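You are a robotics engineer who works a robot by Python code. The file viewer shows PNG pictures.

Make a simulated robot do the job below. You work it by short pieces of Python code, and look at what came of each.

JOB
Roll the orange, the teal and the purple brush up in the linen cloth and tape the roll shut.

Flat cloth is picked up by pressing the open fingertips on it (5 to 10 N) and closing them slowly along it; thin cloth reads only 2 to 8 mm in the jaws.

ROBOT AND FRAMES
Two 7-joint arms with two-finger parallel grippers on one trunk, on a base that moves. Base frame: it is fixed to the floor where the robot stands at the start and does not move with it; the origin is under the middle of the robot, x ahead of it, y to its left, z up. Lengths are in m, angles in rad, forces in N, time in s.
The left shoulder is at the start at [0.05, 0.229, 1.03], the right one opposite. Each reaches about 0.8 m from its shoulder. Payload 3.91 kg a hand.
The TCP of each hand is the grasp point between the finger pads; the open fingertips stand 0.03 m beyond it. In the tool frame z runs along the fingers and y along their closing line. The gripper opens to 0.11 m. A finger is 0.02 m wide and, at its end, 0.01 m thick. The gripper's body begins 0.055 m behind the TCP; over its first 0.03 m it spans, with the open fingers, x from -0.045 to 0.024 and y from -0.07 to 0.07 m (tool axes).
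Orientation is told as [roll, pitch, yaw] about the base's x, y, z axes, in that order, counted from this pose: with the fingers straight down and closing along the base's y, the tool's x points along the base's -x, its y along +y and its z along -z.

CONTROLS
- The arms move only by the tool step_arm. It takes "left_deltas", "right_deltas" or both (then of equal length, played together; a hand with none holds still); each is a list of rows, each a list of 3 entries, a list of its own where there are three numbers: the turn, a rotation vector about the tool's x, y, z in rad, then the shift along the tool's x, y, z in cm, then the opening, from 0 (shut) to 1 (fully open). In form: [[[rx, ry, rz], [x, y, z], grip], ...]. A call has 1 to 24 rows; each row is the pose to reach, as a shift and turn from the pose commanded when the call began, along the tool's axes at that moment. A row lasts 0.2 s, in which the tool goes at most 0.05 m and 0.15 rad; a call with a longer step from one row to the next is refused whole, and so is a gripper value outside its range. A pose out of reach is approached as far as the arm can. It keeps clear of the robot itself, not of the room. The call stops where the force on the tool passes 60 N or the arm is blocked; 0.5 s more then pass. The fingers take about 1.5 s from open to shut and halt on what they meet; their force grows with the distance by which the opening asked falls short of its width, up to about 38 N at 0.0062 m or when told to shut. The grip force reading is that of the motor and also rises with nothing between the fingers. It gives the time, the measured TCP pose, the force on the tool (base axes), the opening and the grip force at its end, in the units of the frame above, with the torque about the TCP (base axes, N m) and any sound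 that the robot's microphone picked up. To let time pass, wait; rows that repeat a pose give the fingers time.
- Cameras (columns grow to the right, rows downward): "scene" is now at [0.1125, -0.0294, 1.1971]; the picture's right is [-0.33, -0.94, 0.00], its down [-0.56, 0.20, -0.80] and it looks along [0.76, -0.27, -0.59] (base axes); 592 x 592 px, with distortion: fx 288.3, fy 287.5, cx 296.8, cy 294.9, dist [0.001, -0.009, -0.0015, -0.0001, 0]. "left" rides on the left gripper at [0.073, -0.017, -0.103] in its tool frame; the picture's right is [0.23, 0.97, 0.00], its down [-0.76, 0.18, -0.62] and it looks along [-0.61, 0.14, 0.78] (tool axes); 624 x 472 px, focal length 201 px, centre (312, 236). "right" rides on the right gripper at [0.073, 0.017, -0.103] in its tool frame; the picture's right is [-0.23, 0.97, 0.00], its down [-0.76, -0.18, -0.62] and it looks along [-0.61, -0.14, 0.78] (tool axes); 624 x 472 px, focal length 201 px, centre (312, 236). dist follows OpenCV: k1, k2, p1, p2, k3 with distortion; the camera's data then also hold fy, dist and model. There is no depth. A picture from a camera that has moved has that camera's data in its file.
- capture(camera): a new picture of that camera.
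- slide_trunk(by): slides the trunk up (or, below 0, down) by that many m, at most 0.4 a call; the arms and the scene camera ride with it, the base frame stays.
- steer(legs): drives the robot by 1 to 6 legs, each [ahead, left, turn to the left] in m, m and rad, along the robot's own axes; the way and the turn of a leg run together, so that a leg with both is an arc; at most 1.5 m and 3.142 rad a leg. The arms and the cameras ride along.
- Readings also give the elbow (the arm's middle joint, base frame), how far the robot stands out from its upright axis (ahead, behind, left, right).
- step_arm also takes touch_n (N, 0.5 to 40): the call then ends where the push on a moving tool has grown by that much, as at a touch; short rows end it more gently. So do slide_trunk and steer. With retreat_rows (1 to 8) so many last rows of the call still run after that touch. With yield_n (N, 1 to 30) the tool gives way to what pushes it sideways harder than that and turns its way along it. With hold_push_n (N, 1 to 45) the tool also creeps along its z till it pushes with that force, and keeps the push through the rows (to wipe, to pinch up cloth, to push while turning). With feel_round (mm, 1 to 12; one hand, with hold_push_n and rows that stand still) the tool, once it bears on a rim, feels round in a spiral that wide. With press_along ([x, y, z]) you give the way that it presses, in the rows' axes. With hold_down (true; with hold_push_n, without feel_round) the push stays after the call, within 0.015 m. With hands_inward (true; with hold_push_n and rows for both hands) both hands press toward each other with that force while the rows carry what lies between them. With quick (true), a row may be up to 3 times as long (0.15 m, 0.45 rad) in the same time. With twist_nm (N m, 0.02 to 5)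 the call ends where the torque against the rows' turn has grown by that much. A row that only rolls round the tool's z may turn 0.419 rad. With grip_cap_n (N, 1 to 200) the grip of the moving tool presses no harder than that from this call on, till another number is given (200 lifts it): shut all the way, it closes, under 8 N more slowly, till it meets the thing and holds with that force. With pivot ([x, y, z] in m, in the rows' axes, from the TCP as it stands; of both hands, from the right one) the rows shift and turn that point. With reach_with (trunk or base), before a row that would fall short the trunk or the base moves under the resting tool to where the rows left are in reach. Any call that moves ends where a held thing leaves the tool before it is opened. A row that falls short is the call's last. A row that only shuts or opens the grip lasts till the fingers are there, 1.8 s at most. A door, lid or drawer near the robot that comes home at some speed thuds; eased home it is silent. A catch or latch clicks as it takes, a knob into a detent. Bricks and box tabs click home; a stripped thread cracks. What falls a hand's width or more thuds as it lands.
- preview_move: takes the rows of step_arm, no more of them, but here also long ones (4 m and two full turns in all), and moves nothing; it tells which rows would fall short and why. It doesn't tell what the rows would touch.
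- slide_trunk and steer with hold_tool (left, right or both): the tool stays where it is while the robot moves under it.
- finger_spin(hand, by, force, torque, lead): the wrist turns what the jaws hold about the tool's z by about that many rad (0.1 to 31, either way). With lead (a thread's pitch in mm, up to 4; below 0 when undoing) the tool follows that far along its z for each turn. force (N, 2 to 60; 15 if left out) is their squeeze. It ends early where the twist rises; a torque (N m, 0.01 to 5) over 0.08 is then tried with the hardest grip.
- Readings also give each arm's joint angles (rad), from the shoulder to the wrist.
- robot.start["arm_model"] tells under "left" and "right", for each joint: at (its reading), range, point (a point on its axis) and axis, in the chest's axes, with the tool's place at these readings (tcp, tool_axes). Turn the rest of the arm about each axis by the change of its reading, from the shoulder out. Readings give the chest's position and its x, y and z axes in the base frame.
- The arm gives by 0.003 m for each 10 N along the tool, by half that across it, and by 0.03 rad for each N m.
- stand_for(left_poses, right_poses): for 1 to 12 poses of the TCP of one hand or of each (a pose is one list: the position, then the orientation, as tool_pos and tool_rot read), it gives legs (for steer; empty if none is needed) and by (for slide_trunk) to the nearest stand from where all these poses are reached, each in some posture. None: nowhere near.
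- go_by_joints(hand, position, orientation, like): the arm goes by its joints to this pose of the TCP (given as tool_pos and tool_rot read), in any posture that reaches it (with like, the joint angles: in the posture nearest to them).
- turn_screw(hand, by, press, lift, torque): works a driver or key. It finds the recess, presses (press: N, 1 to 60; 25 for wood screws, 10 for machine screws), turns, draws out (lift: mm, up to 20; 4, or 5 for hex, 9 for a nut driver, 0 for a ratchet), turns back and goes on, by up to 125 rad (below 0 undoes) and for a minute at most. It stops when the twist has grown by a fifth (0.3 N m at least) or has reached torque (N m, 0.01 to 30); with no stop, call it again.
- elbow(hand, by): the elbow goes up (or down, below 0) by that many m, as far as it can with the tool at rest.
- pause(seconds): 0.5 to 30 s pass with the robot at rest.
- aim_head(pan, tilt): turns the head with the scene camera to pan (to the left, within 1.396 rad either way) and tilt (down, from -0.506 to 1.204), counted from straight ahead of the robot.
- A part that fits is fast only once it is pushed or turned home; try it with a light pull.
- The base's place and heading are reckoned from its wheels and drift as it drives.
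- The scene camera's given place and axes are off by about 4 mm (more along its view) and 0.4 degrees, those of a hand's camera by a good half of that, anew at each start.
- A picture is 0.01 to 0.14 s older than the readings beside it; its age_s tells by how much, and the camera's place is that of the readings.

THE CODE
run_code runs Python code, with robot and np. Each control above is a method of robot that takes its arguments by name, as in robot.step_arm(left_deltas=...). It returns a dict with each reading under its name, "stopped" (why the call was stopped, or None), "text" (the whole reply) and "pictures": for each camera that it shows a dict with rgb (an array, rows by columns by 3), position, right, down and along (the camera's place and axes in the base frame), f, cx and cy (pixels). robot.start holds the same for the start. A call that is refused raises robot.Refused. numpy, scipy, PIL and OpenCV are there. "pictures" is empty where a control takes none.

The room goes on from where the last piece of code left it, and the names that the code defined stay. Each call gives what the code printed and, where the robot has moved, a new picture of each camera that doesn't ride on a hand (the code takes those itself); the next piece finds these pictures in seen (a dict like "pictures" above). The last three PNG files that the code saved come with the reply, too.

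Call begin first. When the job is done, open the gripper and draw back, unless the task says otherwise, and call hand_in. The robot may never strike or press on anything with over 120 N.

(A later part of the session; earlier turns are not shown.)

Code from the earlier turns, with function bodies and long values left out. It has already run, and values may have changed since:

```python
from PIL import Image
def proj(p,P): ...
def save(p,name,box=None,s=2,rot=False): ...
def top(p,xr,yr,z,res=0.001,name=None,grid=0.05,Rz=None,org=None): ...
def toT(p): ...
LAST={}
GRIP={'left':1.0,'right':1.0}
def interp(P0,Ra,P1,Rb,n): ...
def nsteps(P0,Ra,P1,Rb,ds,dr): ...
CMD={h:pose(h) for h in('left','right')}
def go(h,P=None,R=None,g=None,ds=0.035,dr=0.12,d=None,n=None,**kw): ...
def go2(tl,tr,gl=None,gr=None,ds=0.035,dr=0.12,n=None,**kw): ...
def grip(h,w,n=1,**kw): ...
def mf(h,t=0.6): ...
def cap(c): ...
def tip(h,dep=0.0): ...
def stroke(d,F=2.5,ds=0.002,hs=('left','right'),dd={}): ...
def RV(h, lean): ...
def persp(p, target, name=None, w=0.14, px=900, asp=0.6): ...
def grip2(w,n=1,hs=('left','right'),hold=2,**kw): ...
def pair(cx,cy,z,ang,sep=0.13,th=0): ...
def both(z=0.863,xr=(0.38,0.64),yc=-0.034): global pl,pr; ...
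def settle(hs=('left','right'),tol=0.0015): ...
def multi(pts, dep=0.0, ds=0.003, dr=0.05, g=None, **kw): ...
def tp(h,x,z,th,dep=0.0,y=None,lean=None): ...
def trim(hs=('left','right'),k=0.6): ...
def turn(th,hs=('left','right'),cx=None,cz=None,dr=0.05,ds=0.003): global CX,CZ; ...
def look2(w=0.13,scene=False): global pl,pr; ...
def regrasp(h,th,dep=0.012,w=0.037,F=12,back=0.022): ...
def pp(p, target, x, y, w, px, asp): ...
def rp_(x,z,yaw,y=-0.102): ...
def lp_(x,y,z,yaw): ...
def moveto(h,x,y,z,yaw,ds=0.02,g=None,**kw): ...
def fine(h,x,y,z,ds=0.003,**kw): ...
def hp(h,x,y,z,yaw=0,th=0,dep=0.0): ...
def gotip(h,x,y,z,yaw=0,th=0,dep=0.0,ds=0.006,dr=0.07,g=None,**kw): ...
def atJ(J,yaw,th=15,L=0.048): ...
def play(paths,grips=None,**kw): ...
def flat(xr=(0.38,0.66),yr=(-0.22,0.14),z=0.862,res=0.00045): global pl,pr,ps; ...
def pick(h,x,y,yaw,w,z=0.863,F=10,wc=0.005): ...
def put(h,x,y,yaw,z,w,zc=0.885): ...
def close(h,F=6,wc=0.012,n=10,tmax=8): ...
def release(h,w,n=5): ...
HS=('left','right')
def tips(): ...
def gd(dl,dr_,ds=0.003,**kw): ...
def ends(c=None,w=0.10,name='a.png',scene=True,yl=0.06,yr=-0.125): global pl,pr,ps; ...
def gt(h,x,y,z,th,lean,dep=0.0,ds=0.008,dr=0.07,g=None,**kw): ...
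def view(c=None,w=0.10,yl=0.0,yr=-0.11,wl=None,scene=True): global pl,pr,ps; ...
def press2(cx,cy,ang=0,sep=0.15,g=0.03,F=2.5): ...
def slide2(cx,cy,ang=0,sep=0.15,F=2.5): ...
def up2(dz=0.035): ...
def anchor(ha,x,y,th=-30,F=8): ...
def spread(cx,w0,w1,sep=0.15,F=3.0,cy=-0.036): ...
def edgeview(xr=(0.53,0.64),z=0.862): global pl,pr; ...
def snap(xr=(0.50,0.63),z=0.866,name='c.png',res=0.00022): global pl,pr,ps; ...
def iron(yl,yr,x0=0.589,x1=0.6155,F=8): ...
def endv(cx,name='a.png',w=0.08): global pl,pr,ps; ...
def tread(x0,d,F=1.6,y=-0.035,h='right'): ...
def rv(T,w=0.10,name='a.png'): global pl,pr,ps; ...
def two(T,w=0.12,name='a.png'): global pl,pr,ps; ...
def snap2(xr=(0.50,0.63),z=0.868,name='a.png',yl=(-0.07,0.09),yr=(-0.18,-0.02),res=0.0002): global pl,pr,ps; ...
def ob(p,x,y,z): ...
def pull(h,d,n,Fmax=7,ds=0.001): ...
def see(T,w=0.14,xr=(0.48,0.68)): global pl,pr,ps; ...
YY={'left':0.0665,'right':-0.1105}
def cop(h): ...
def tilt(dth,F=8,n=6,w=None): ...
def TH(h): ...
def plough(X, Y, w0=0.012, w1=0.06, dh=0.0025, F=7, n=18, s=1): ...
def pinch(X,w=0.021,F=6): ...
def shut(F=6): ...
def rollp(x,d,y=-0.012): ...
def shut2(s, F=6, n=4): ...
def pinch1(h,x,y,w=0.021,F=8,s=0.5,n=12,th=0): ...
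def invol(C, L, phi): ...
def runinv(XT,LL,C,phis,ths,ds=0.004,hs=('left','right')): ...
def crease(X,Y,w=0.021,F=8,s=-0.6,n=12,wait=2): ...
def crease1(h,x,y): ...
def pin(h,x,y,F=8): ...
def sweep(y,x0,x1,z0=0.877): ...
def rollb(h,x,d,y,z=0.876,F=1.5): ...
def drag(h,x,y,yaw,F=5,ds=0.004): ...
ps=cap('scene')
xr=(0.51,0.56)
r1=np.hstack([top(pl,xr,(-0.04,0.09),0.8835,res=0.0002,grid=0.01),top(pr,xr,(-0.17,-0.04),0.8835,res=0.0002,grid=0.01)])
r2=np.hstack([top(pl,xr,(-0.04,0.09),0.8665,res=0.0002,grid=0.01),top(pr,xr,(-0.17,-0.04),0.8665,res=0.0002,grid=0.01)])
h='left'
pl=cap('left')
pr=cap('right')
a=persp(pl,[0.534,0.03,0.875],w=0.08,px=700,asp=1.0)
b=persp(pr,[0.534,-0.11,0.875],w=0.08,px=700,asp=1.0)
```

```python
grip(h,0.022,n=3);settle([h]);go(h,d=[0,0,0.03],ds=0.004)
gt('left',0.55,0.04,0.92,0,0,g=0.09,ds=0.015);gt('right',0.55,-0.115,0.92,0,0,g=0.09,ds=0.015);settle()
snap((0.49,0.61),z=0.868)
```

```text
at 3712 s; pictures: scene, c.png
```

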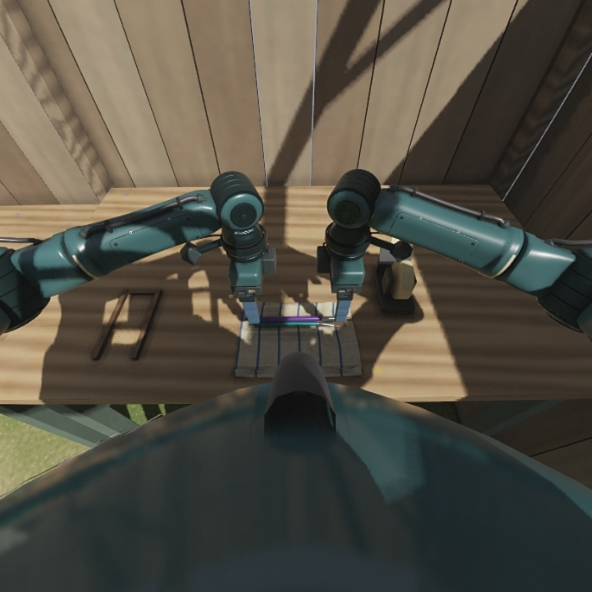

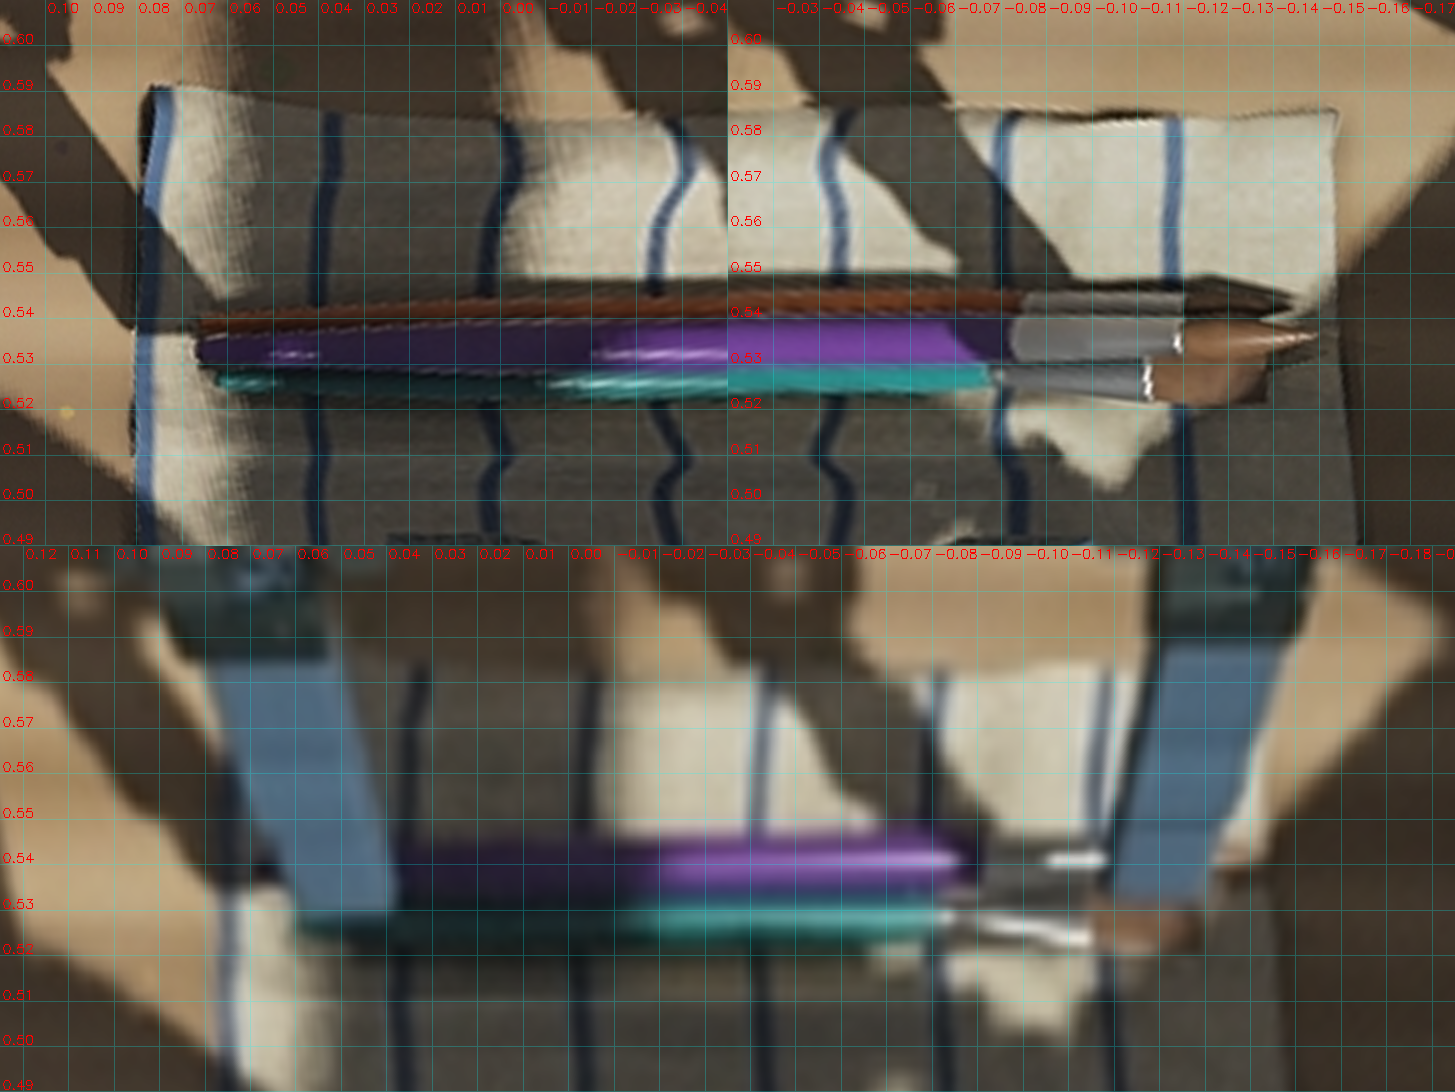

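```python
YY['left']=0.031;YY['right']=-0.109
pinch({'left':0.5835,'right':0.5835},w=0.021,F=7)
snap2((0.50,0.62),z=0.864,name='b.png')
shut2(-1,F=7,n=12)
snap2((0.50,0.62),z=0.864,name='a.png')
```

```text
{'left': array([0.5836, 0.0328, 0.8618]), 'right': array([ 0.5833, -0.1101,  0.8611])} [0.0215, 0.0214]
{'left': array([0.5747, 0.0316, 0.8623]), 'right': array([ 0.574 , -0.11  ,  0.8604])} [(0.0019, 19.8), (0.0021, 19.4)]
at 3723 s; pictures: scene, b.png, a.png
```

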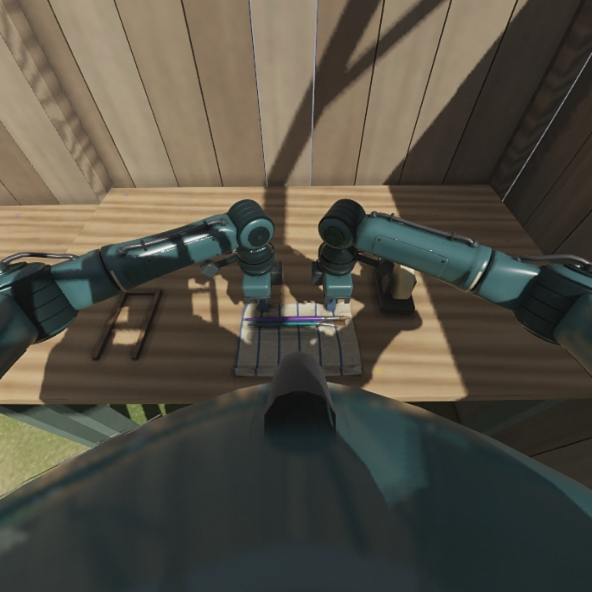

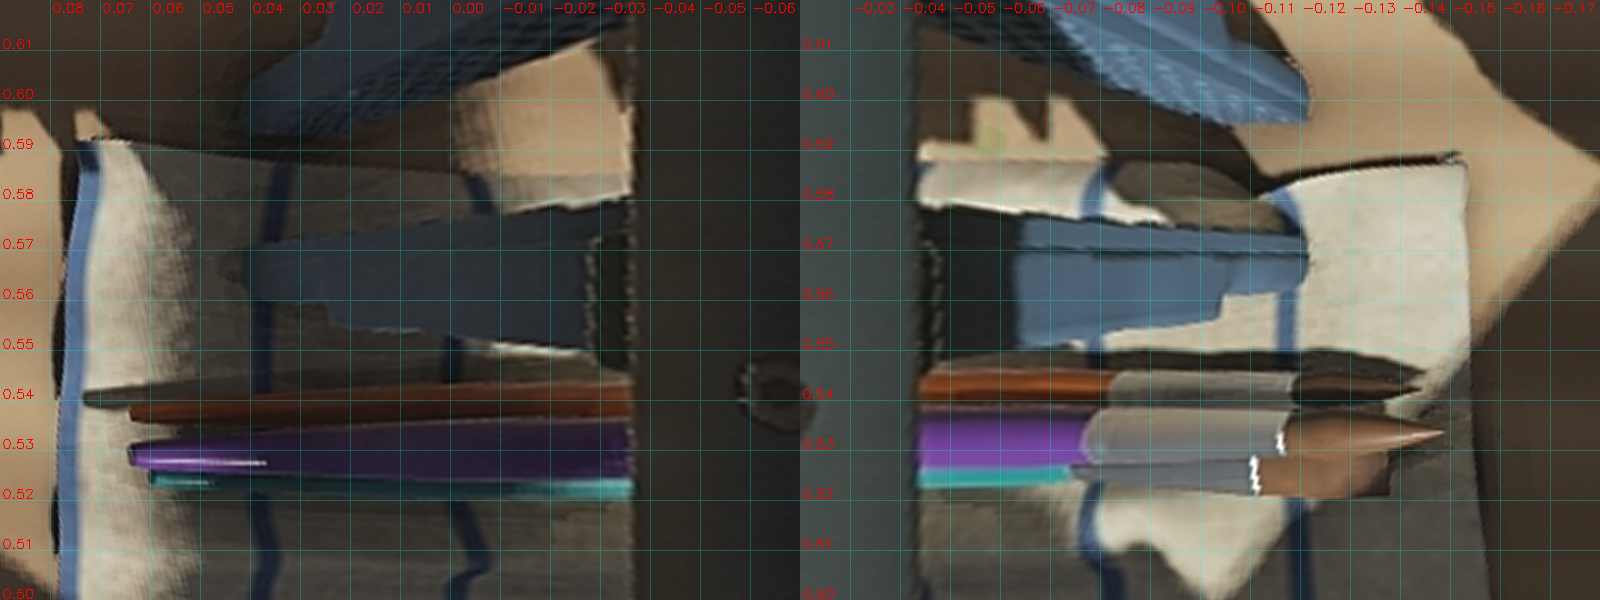

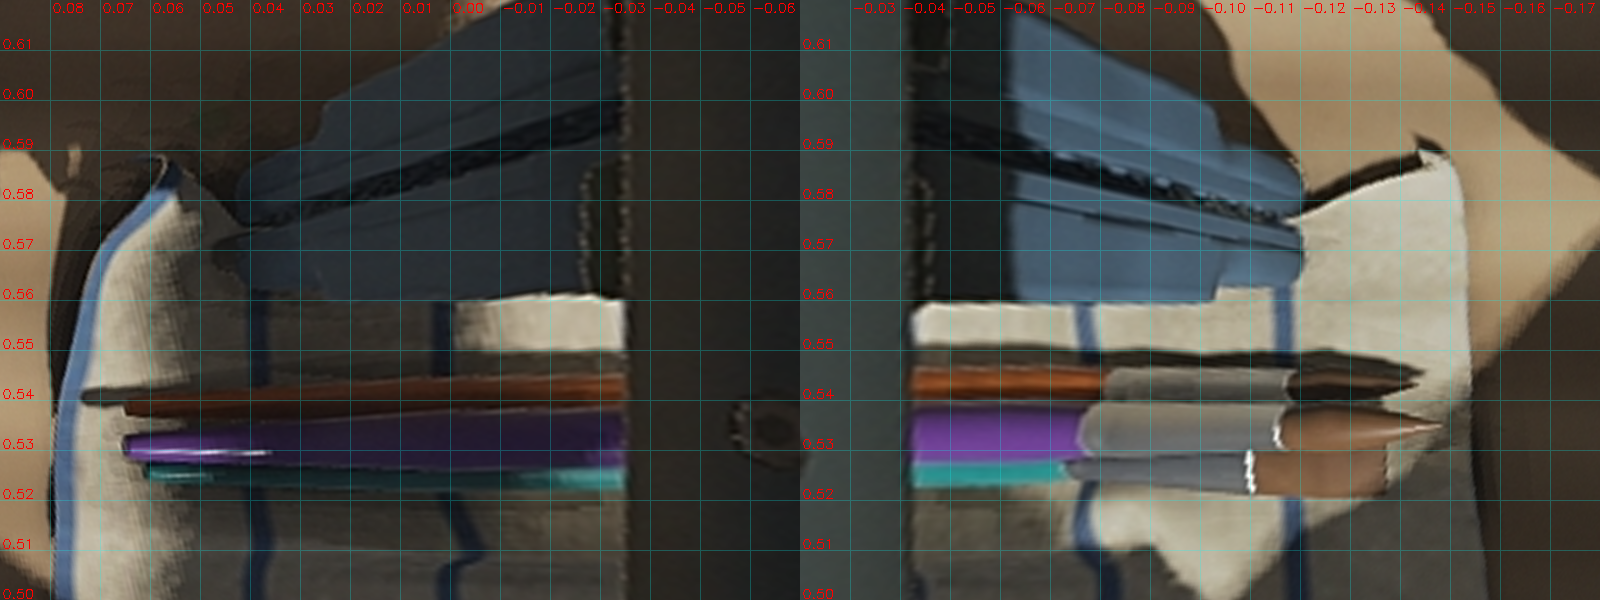

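```python
C1=[(0,0.866,0.0055,122),(0.007,0.8745,0.0068,240)]
XO={'left':0.5405,'right':0.542};L1={'left':0.0332,'right':0.0315}
def runinv1(phis,ths,ds=0.002,hs=('left','right')):
    paths={h:[] for h in hs};cur={h:CMD[h] for h in hs};o=np.array([0,0,0.03])
    for phi,th in zip(phis,ths):
        T={}
        for h in hs:
            q=invol(C1,L1[h],phi);T[h]=tp(h,XO[h]-q[0],q[1],th)
        n=max(nsteps(cur[h][0]+cur[h][1]@o,cur[h][1],T[h][0]+T[h][1]@o,T[h][1],ds,0.035) for h in hs)
        for h in hs:
            paths[h]+=[(P-R@o,R) for P,R in interp(cur[h][0]+cur[h][1]@o,cur[h][1],T[h][0]+T[h][1]@o,T[h][1],n)];cur[h]=T[h]
    return play(paths)
for phi in (12,30,60,90,122,140,150): print(phi,invol(C1,0.033,phi).round(4))
runinv1([12,25,40,55,70,85],[0,0,0,0,-4,-10]);settle()
print(tips(),[LAST[h+'_opening'] for h in HS])
ends((0.537,0.872),w=0.075,yl=0.055,yr=-0.13)
```

```text
12 [-0.0323  0.8672]
30 [-0.0288  0.8763]
60 [-0.0184  0.8868]
90 [-0.0055  0.8904]
122 [0.0066 0.887 ]
140 [0.0089 0.885 ]
150 [0.0097 0.8839]
{'left': array([0.5477, 0.0307, 0.8885]), 'right': array([ 0.5489, -0.1093,  0.8888])} [0.0019, 0.0021]
at 3729 s; pictures: scene, a.png, b.png
```

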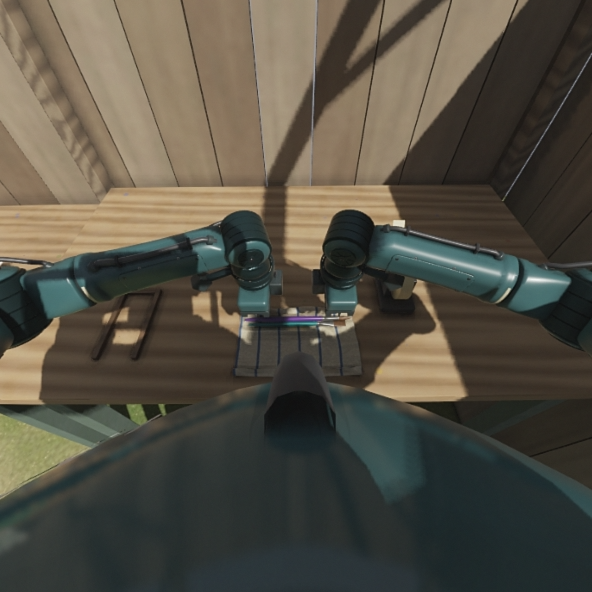

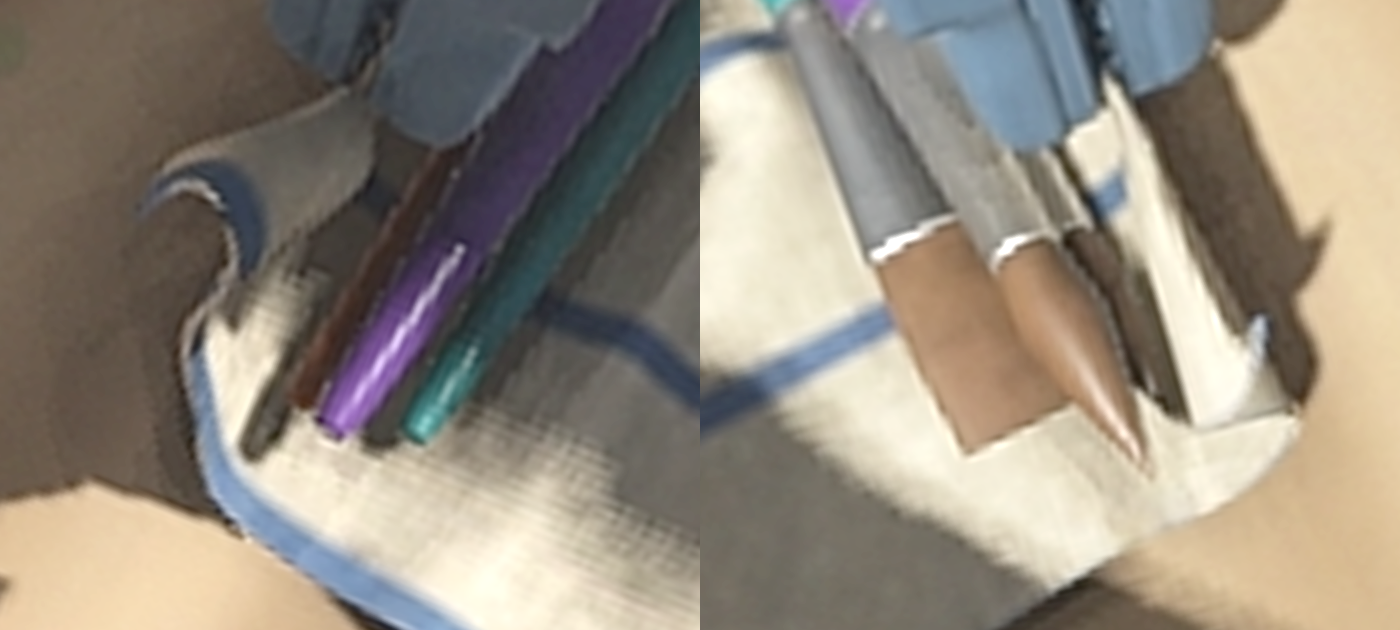

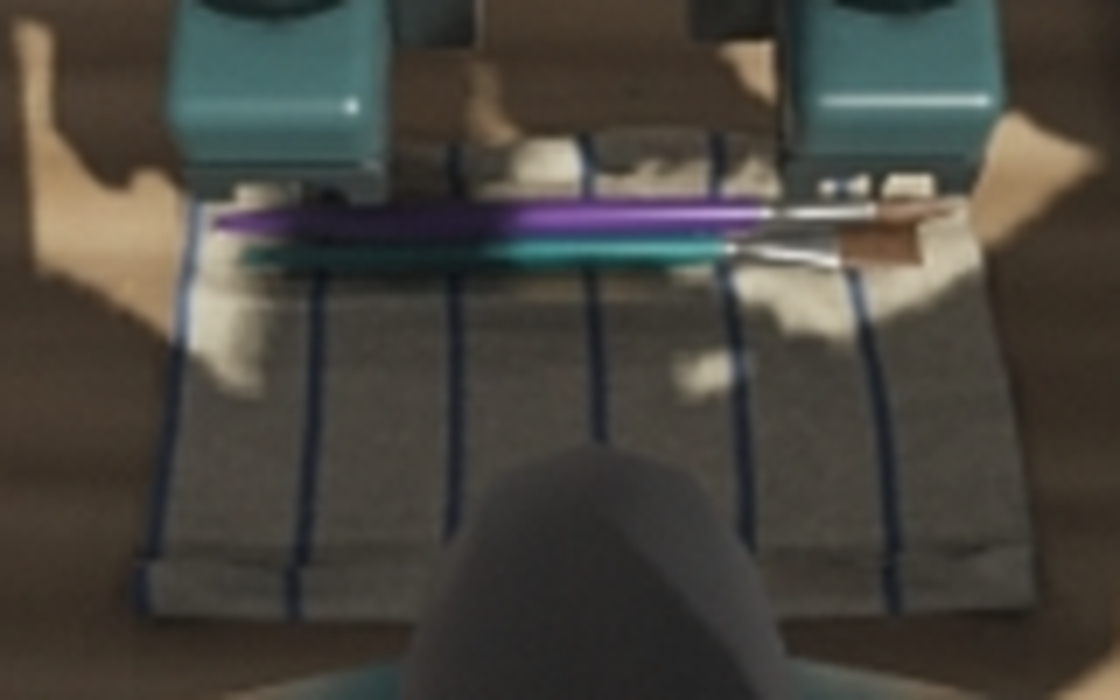

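```python
L1={'left':0.035,'right':0.0335}
runinv1([100,112,122,135,148],[-17,-25,-33,-42,-50]);settle()
print(tips(),[LAST[h+'_opening'] for h in HS],[mf(h) for h in HS])
ends((0.537,0.872),w=0.075,yl=0.055,yr=-0.13)
```

```text
{'left': array([0.5296, 0.0314, 0.8837]), 'right': array([ 0.5302, -0.1102,  0.8833])} [0.0019, 0.0021] [array([ 0.13, -0.24, -0.06]), array([-0.04, -0.17, -0.4 ])]
at 3736 s; pictures: scene, a.png, b.png
```

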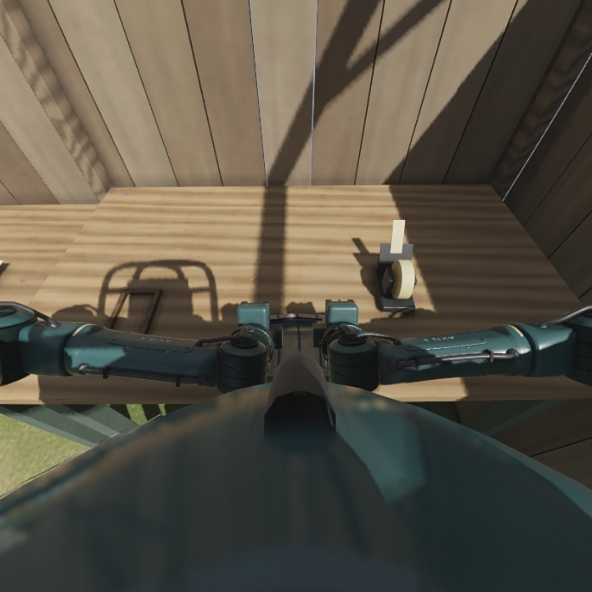

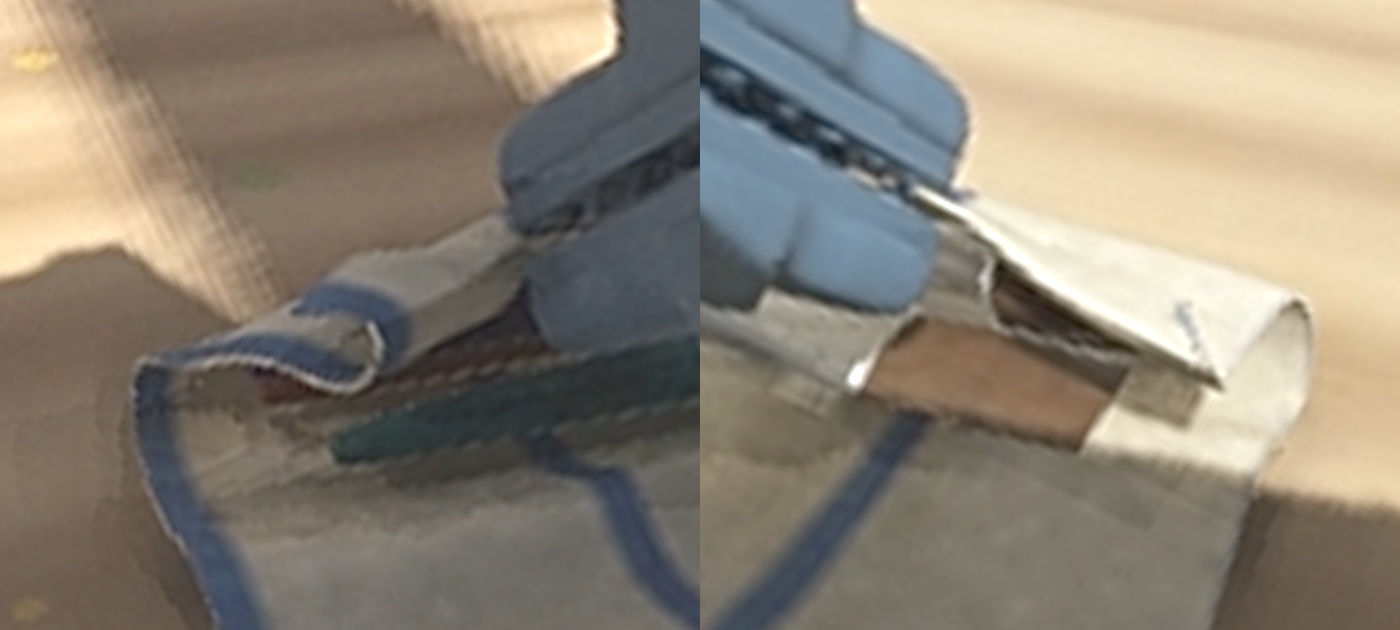

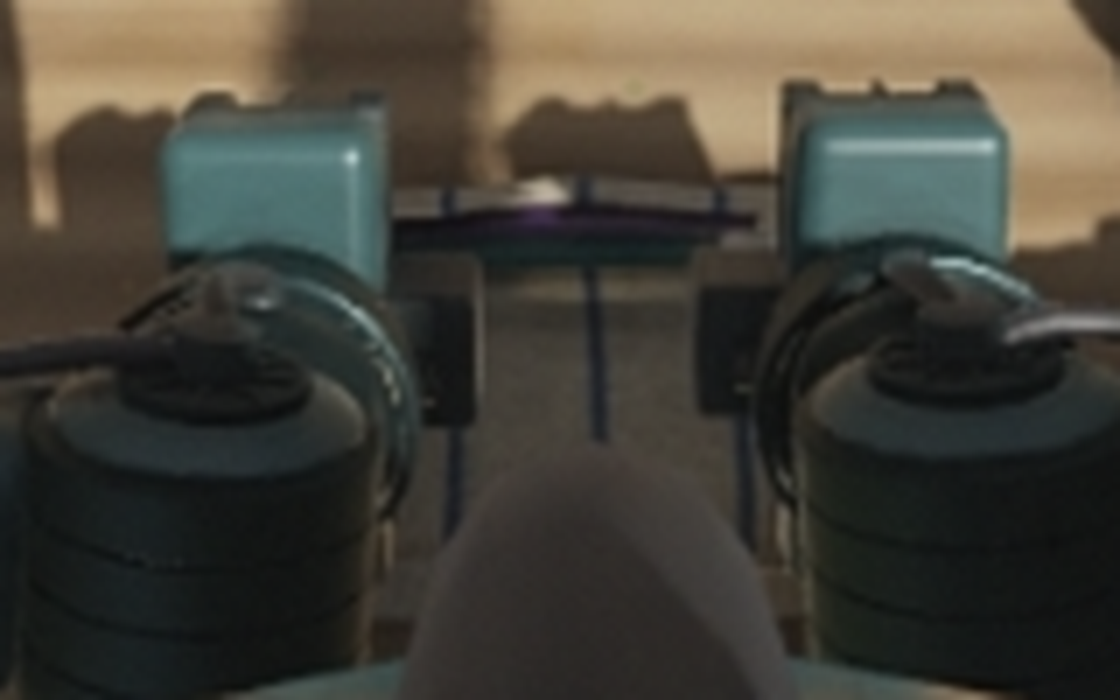

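```python
def endv2(name='a.png',cx=0.532,w=0.075):
    global pl,pr,ps
    pl=cap('left');pr=cap('right');ps=cap('scene')
    a=persp(pl,[cx,0.055,0.872],w=w,px=700,asp=0.8);b=persp(pr,[cx,-0.13,0.872],w=w,px=700,asp=0.8)
    c=np.hstack([top(pl,(0.49,0.56),(-0.04,0.10),0.866,res=0.0002,grid=0.01)[:,:700],top(pr,(0.49,0.56),(-0.18,-0.04),0.866,res=0.0002,grid=0.01)[:,:700]])
    Image.fromarray(np.vstack([np.hstack([a,b]),c])).save(name)
endv2('c.png')
gd([-0.004,0,-0.0015],[-0.004,0,-0.0015],ds=0.001);settle()
print(tips(),[LAST[h+'_opening'] for h in HS],[mf(h) for h in HS])
endv2('a.png')
u,v=proj(ps,[0.535,-0.035,0.872]).astype(int);save(ps,'b.png',(u-50,v-25,u+50,v+25),10)
```

```text
{'left': array([0.5252, 0.0317, 0.8812]), 'right': array([ 0.5263, -0.1086,  0.8829])} [0.0019, 0.0021] [array([0.3 , 0.33, 0.2 ]), array([ 0.35,  0.26, -0.45])]
at 3739 s; pictures: scene, c.png, a.png, b.png
```

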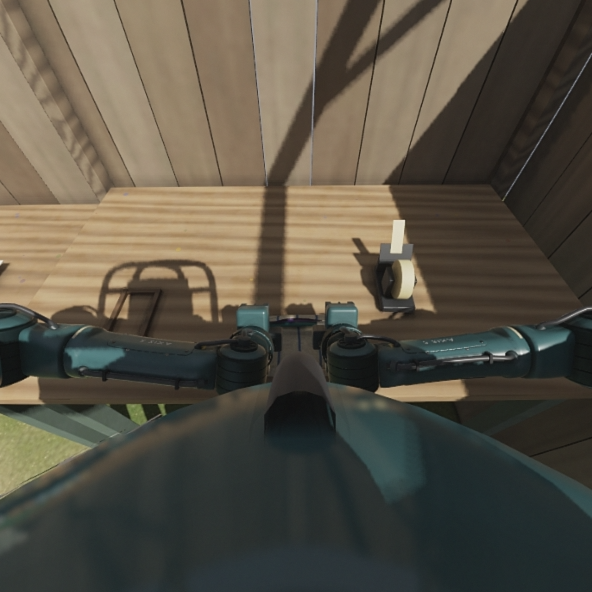

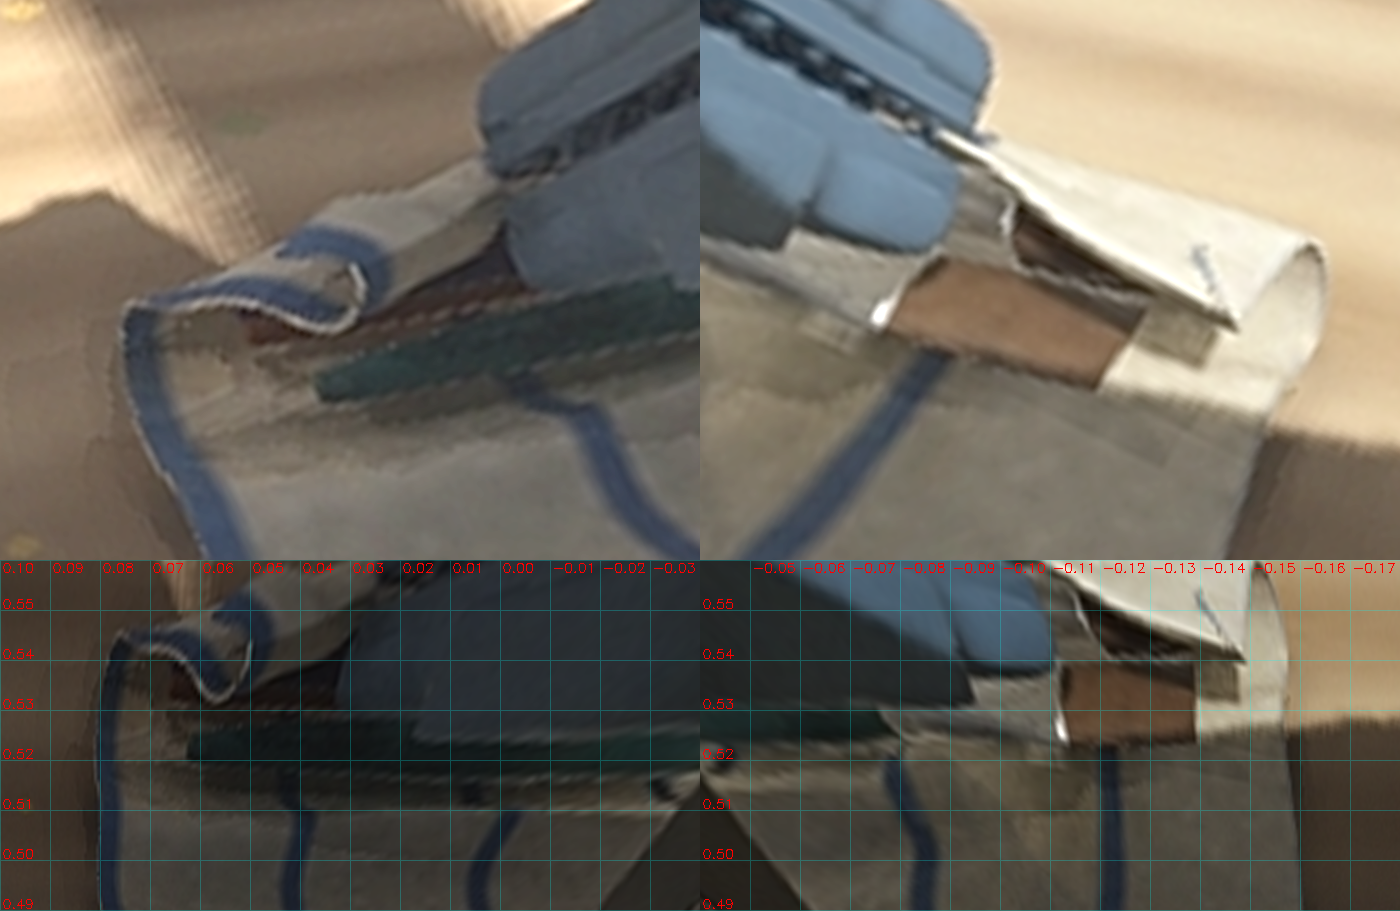

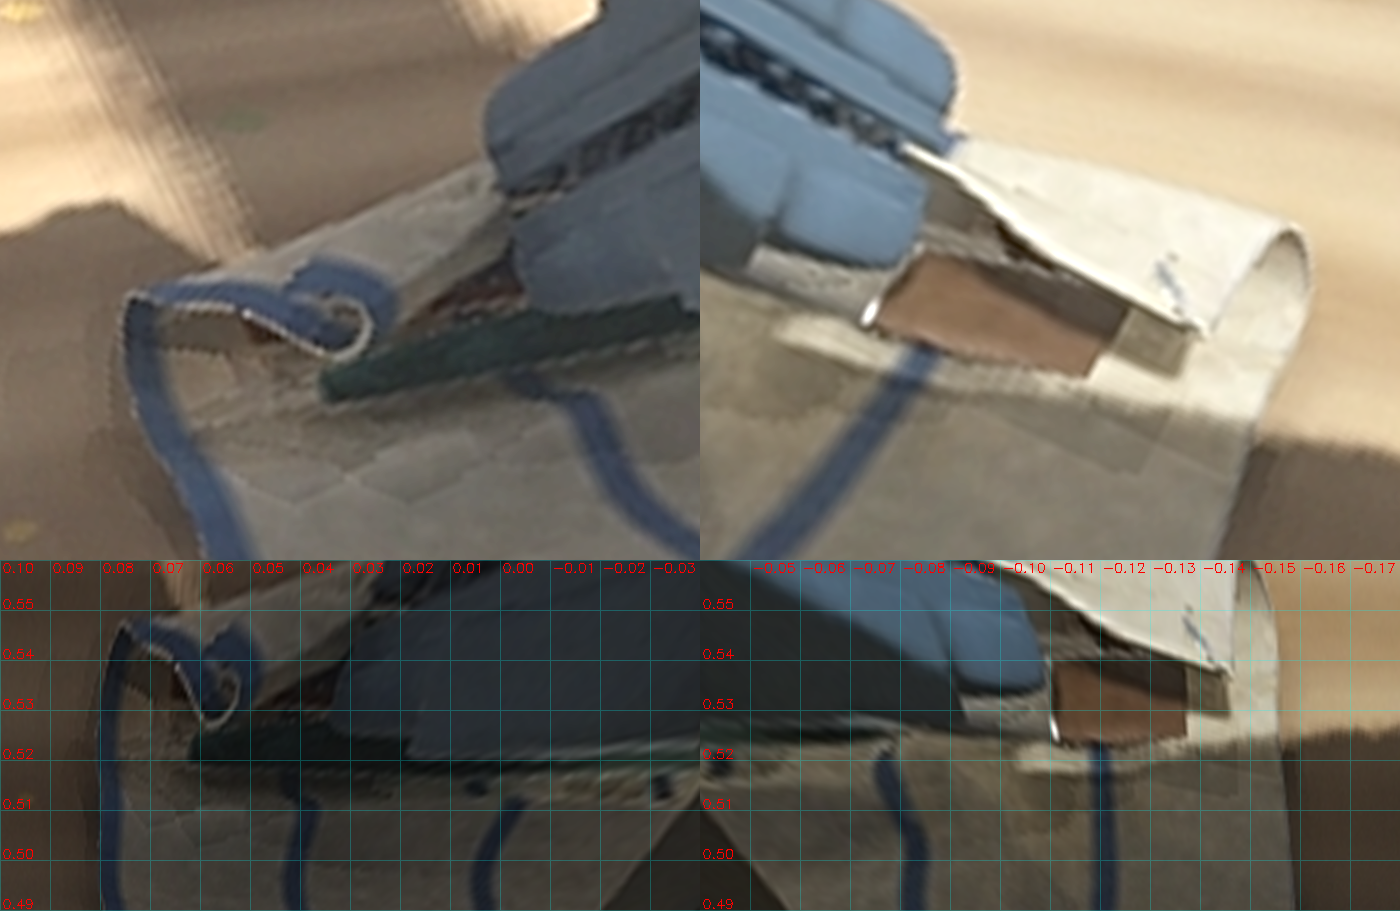

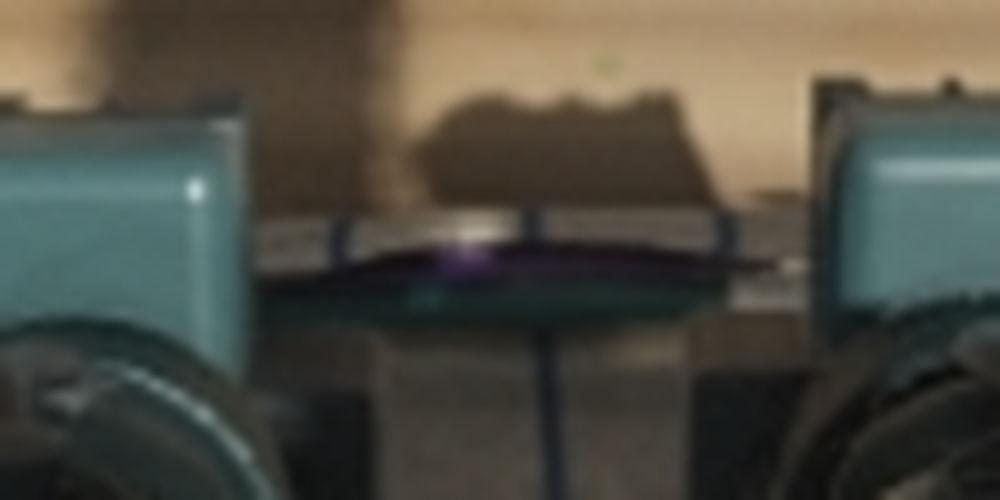

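```python
for h in HS: GRIP[h]=0.001/0.11
grip2(0.010,n=2,hold=3);settle();print([LAST[h+'_opening'] for h in HS])
endv2('c.png')
gd([-0.016,0,0.004],[-0.016,0,0.004],ds=0.002)
gd([-0.015,0,0.02],[-0.015,0,0.02],ds=0.005);settle()
endv2('a.png')
u,v=proj(ps,[0.535,-0.035,0.872]).astype(int);save(ps,'b.png',(u-70,v-25,u+70,v+25),9)
```

```text
[0.0094, 0.0095]
at 3748 s; pictures: scene, c.png, a.png, b.png
```

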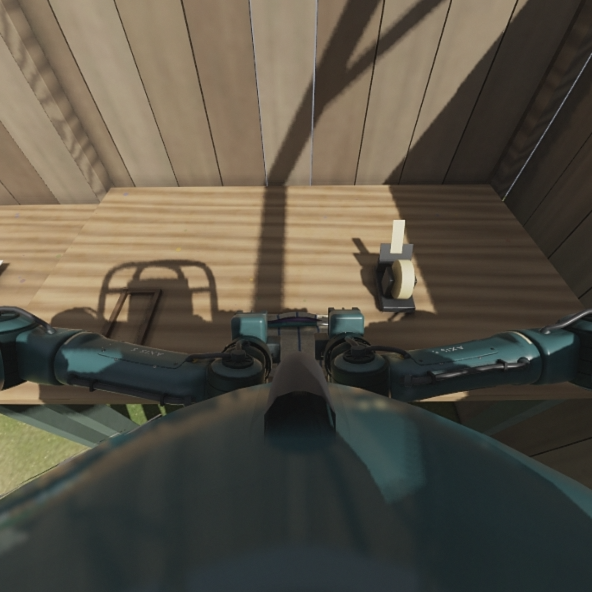

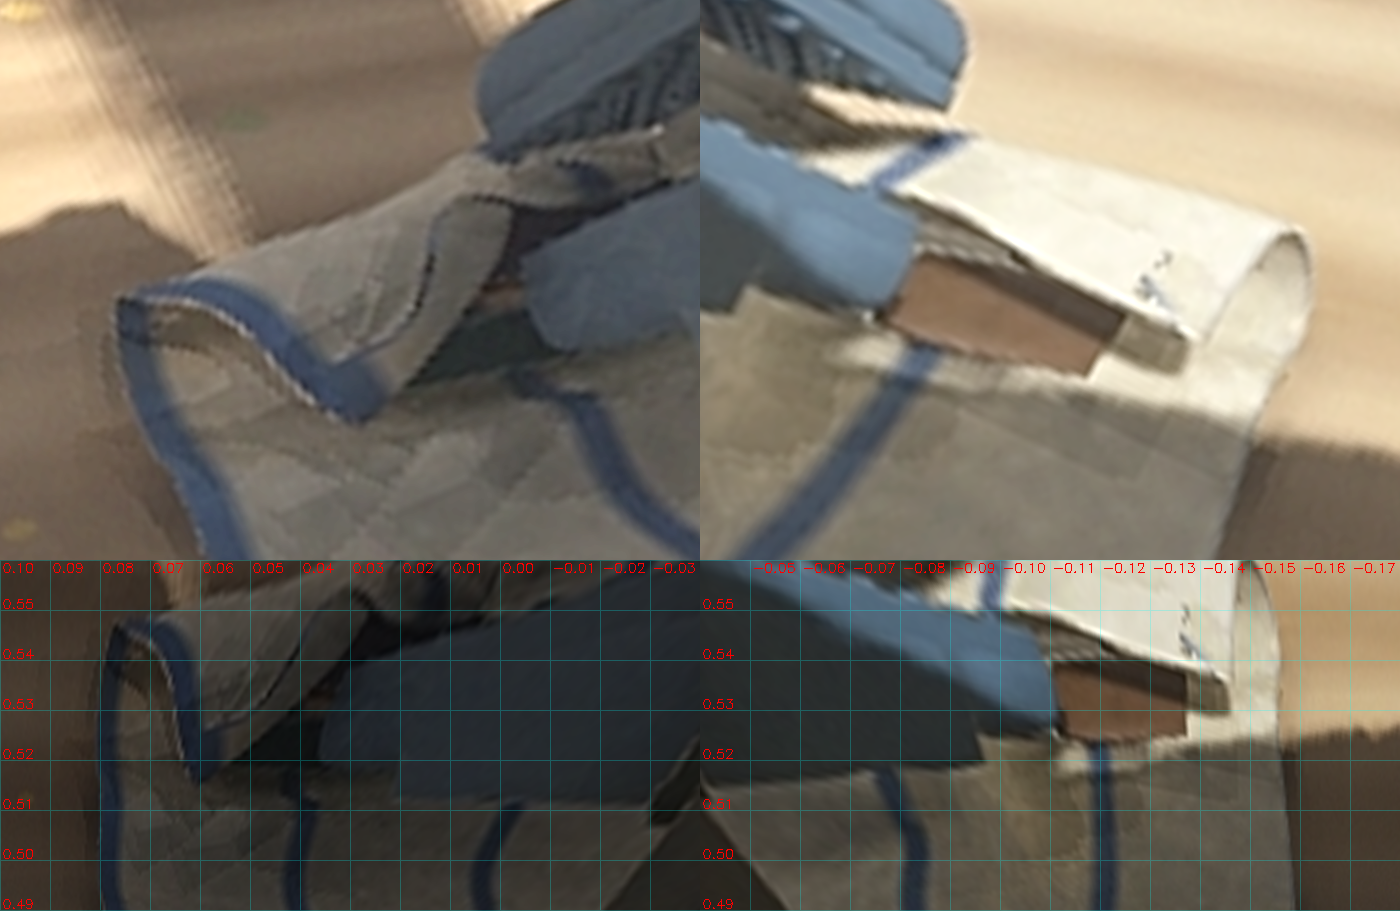

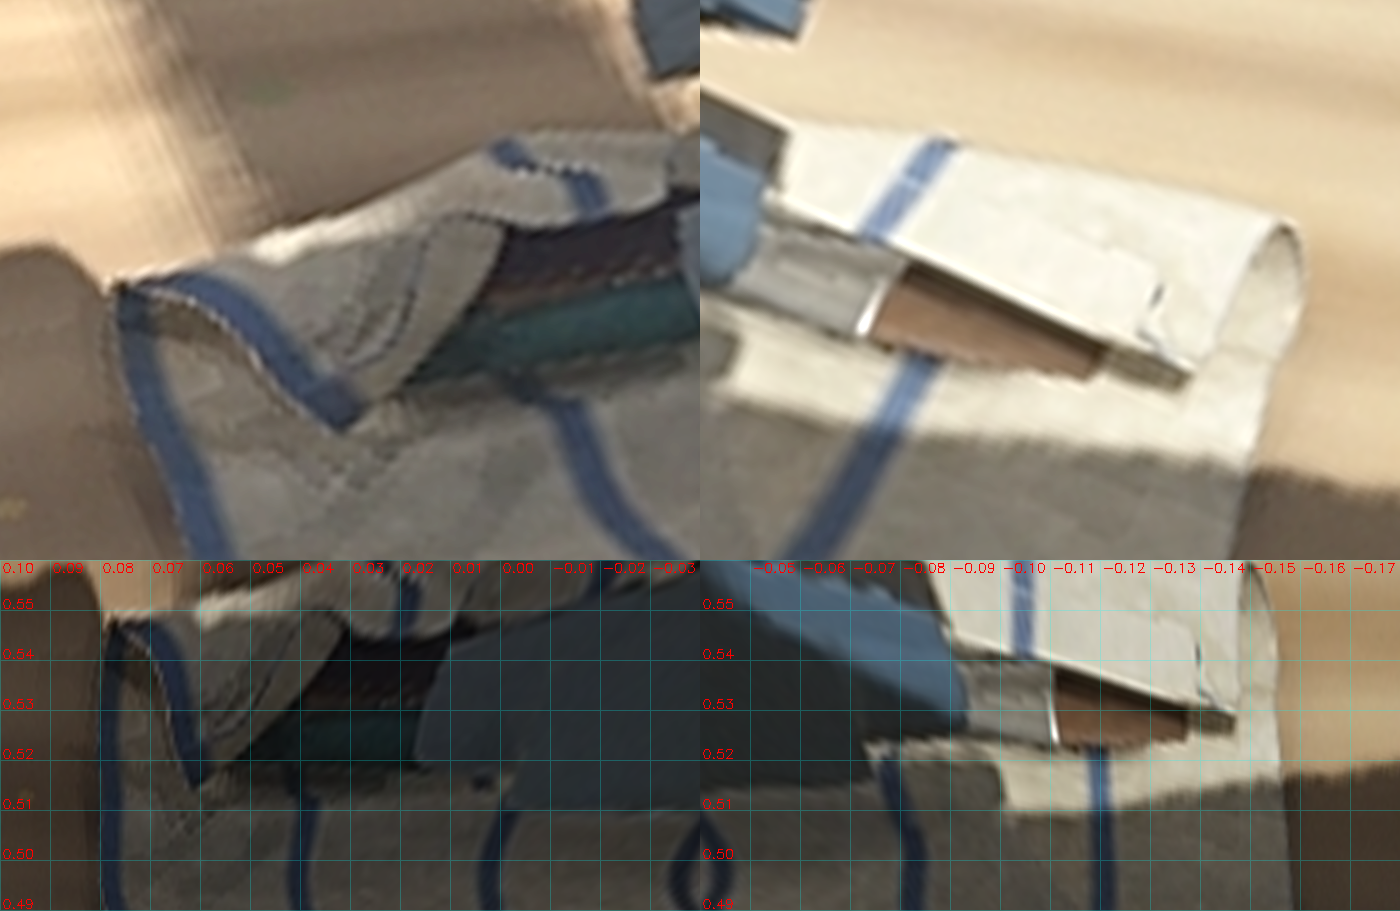

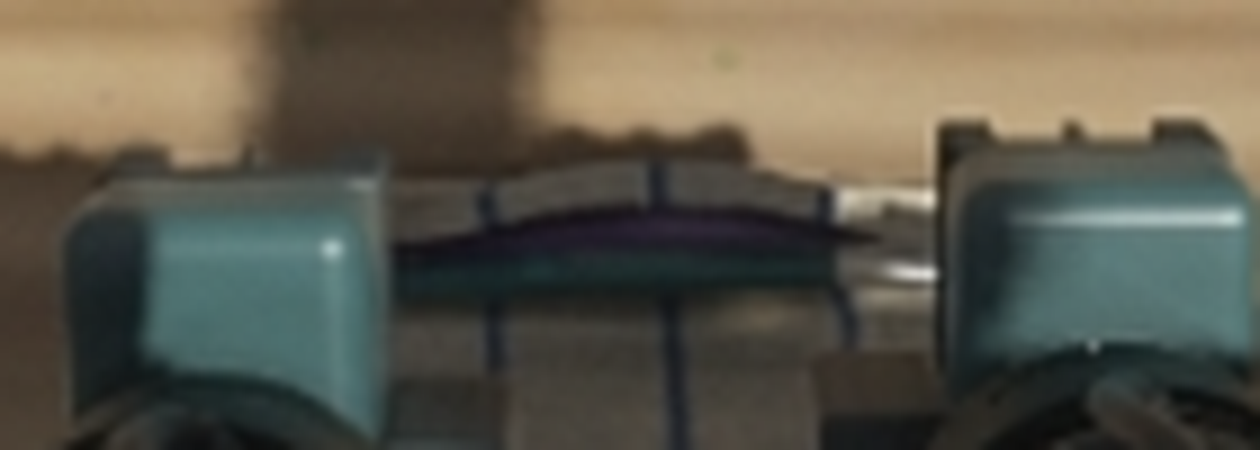

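```python
go2(tp('left',0.49,0.925,-25),tp('right',0.49,0.925,-25),ds=0.012,dr=0.07)
go2(tp('left',0.48,0.93,0,y=0.045),tp('right',0.48,0.93,0,y=-0.125),gl=0.95,gr=0.95,ds=0.012,dr=0.07,grip_cap_n=200);settle()
flat(xr=(0.39,0.58),yr=(-0.19,0.11),z=0.868,res=0.0004)
a=persp(pl,[0.53,-0.01,0.875],w=0.12,px=700,asp=0.8);b=persp(pr,[0.53,-0.07,0.875],w=0.12,px=700,asp=0.8)
Image.fromarray(np.hstack([a,b])).save('c.png')
```

```text
at 3752 s; pictures: scene, a.png, b.png, c.png
```

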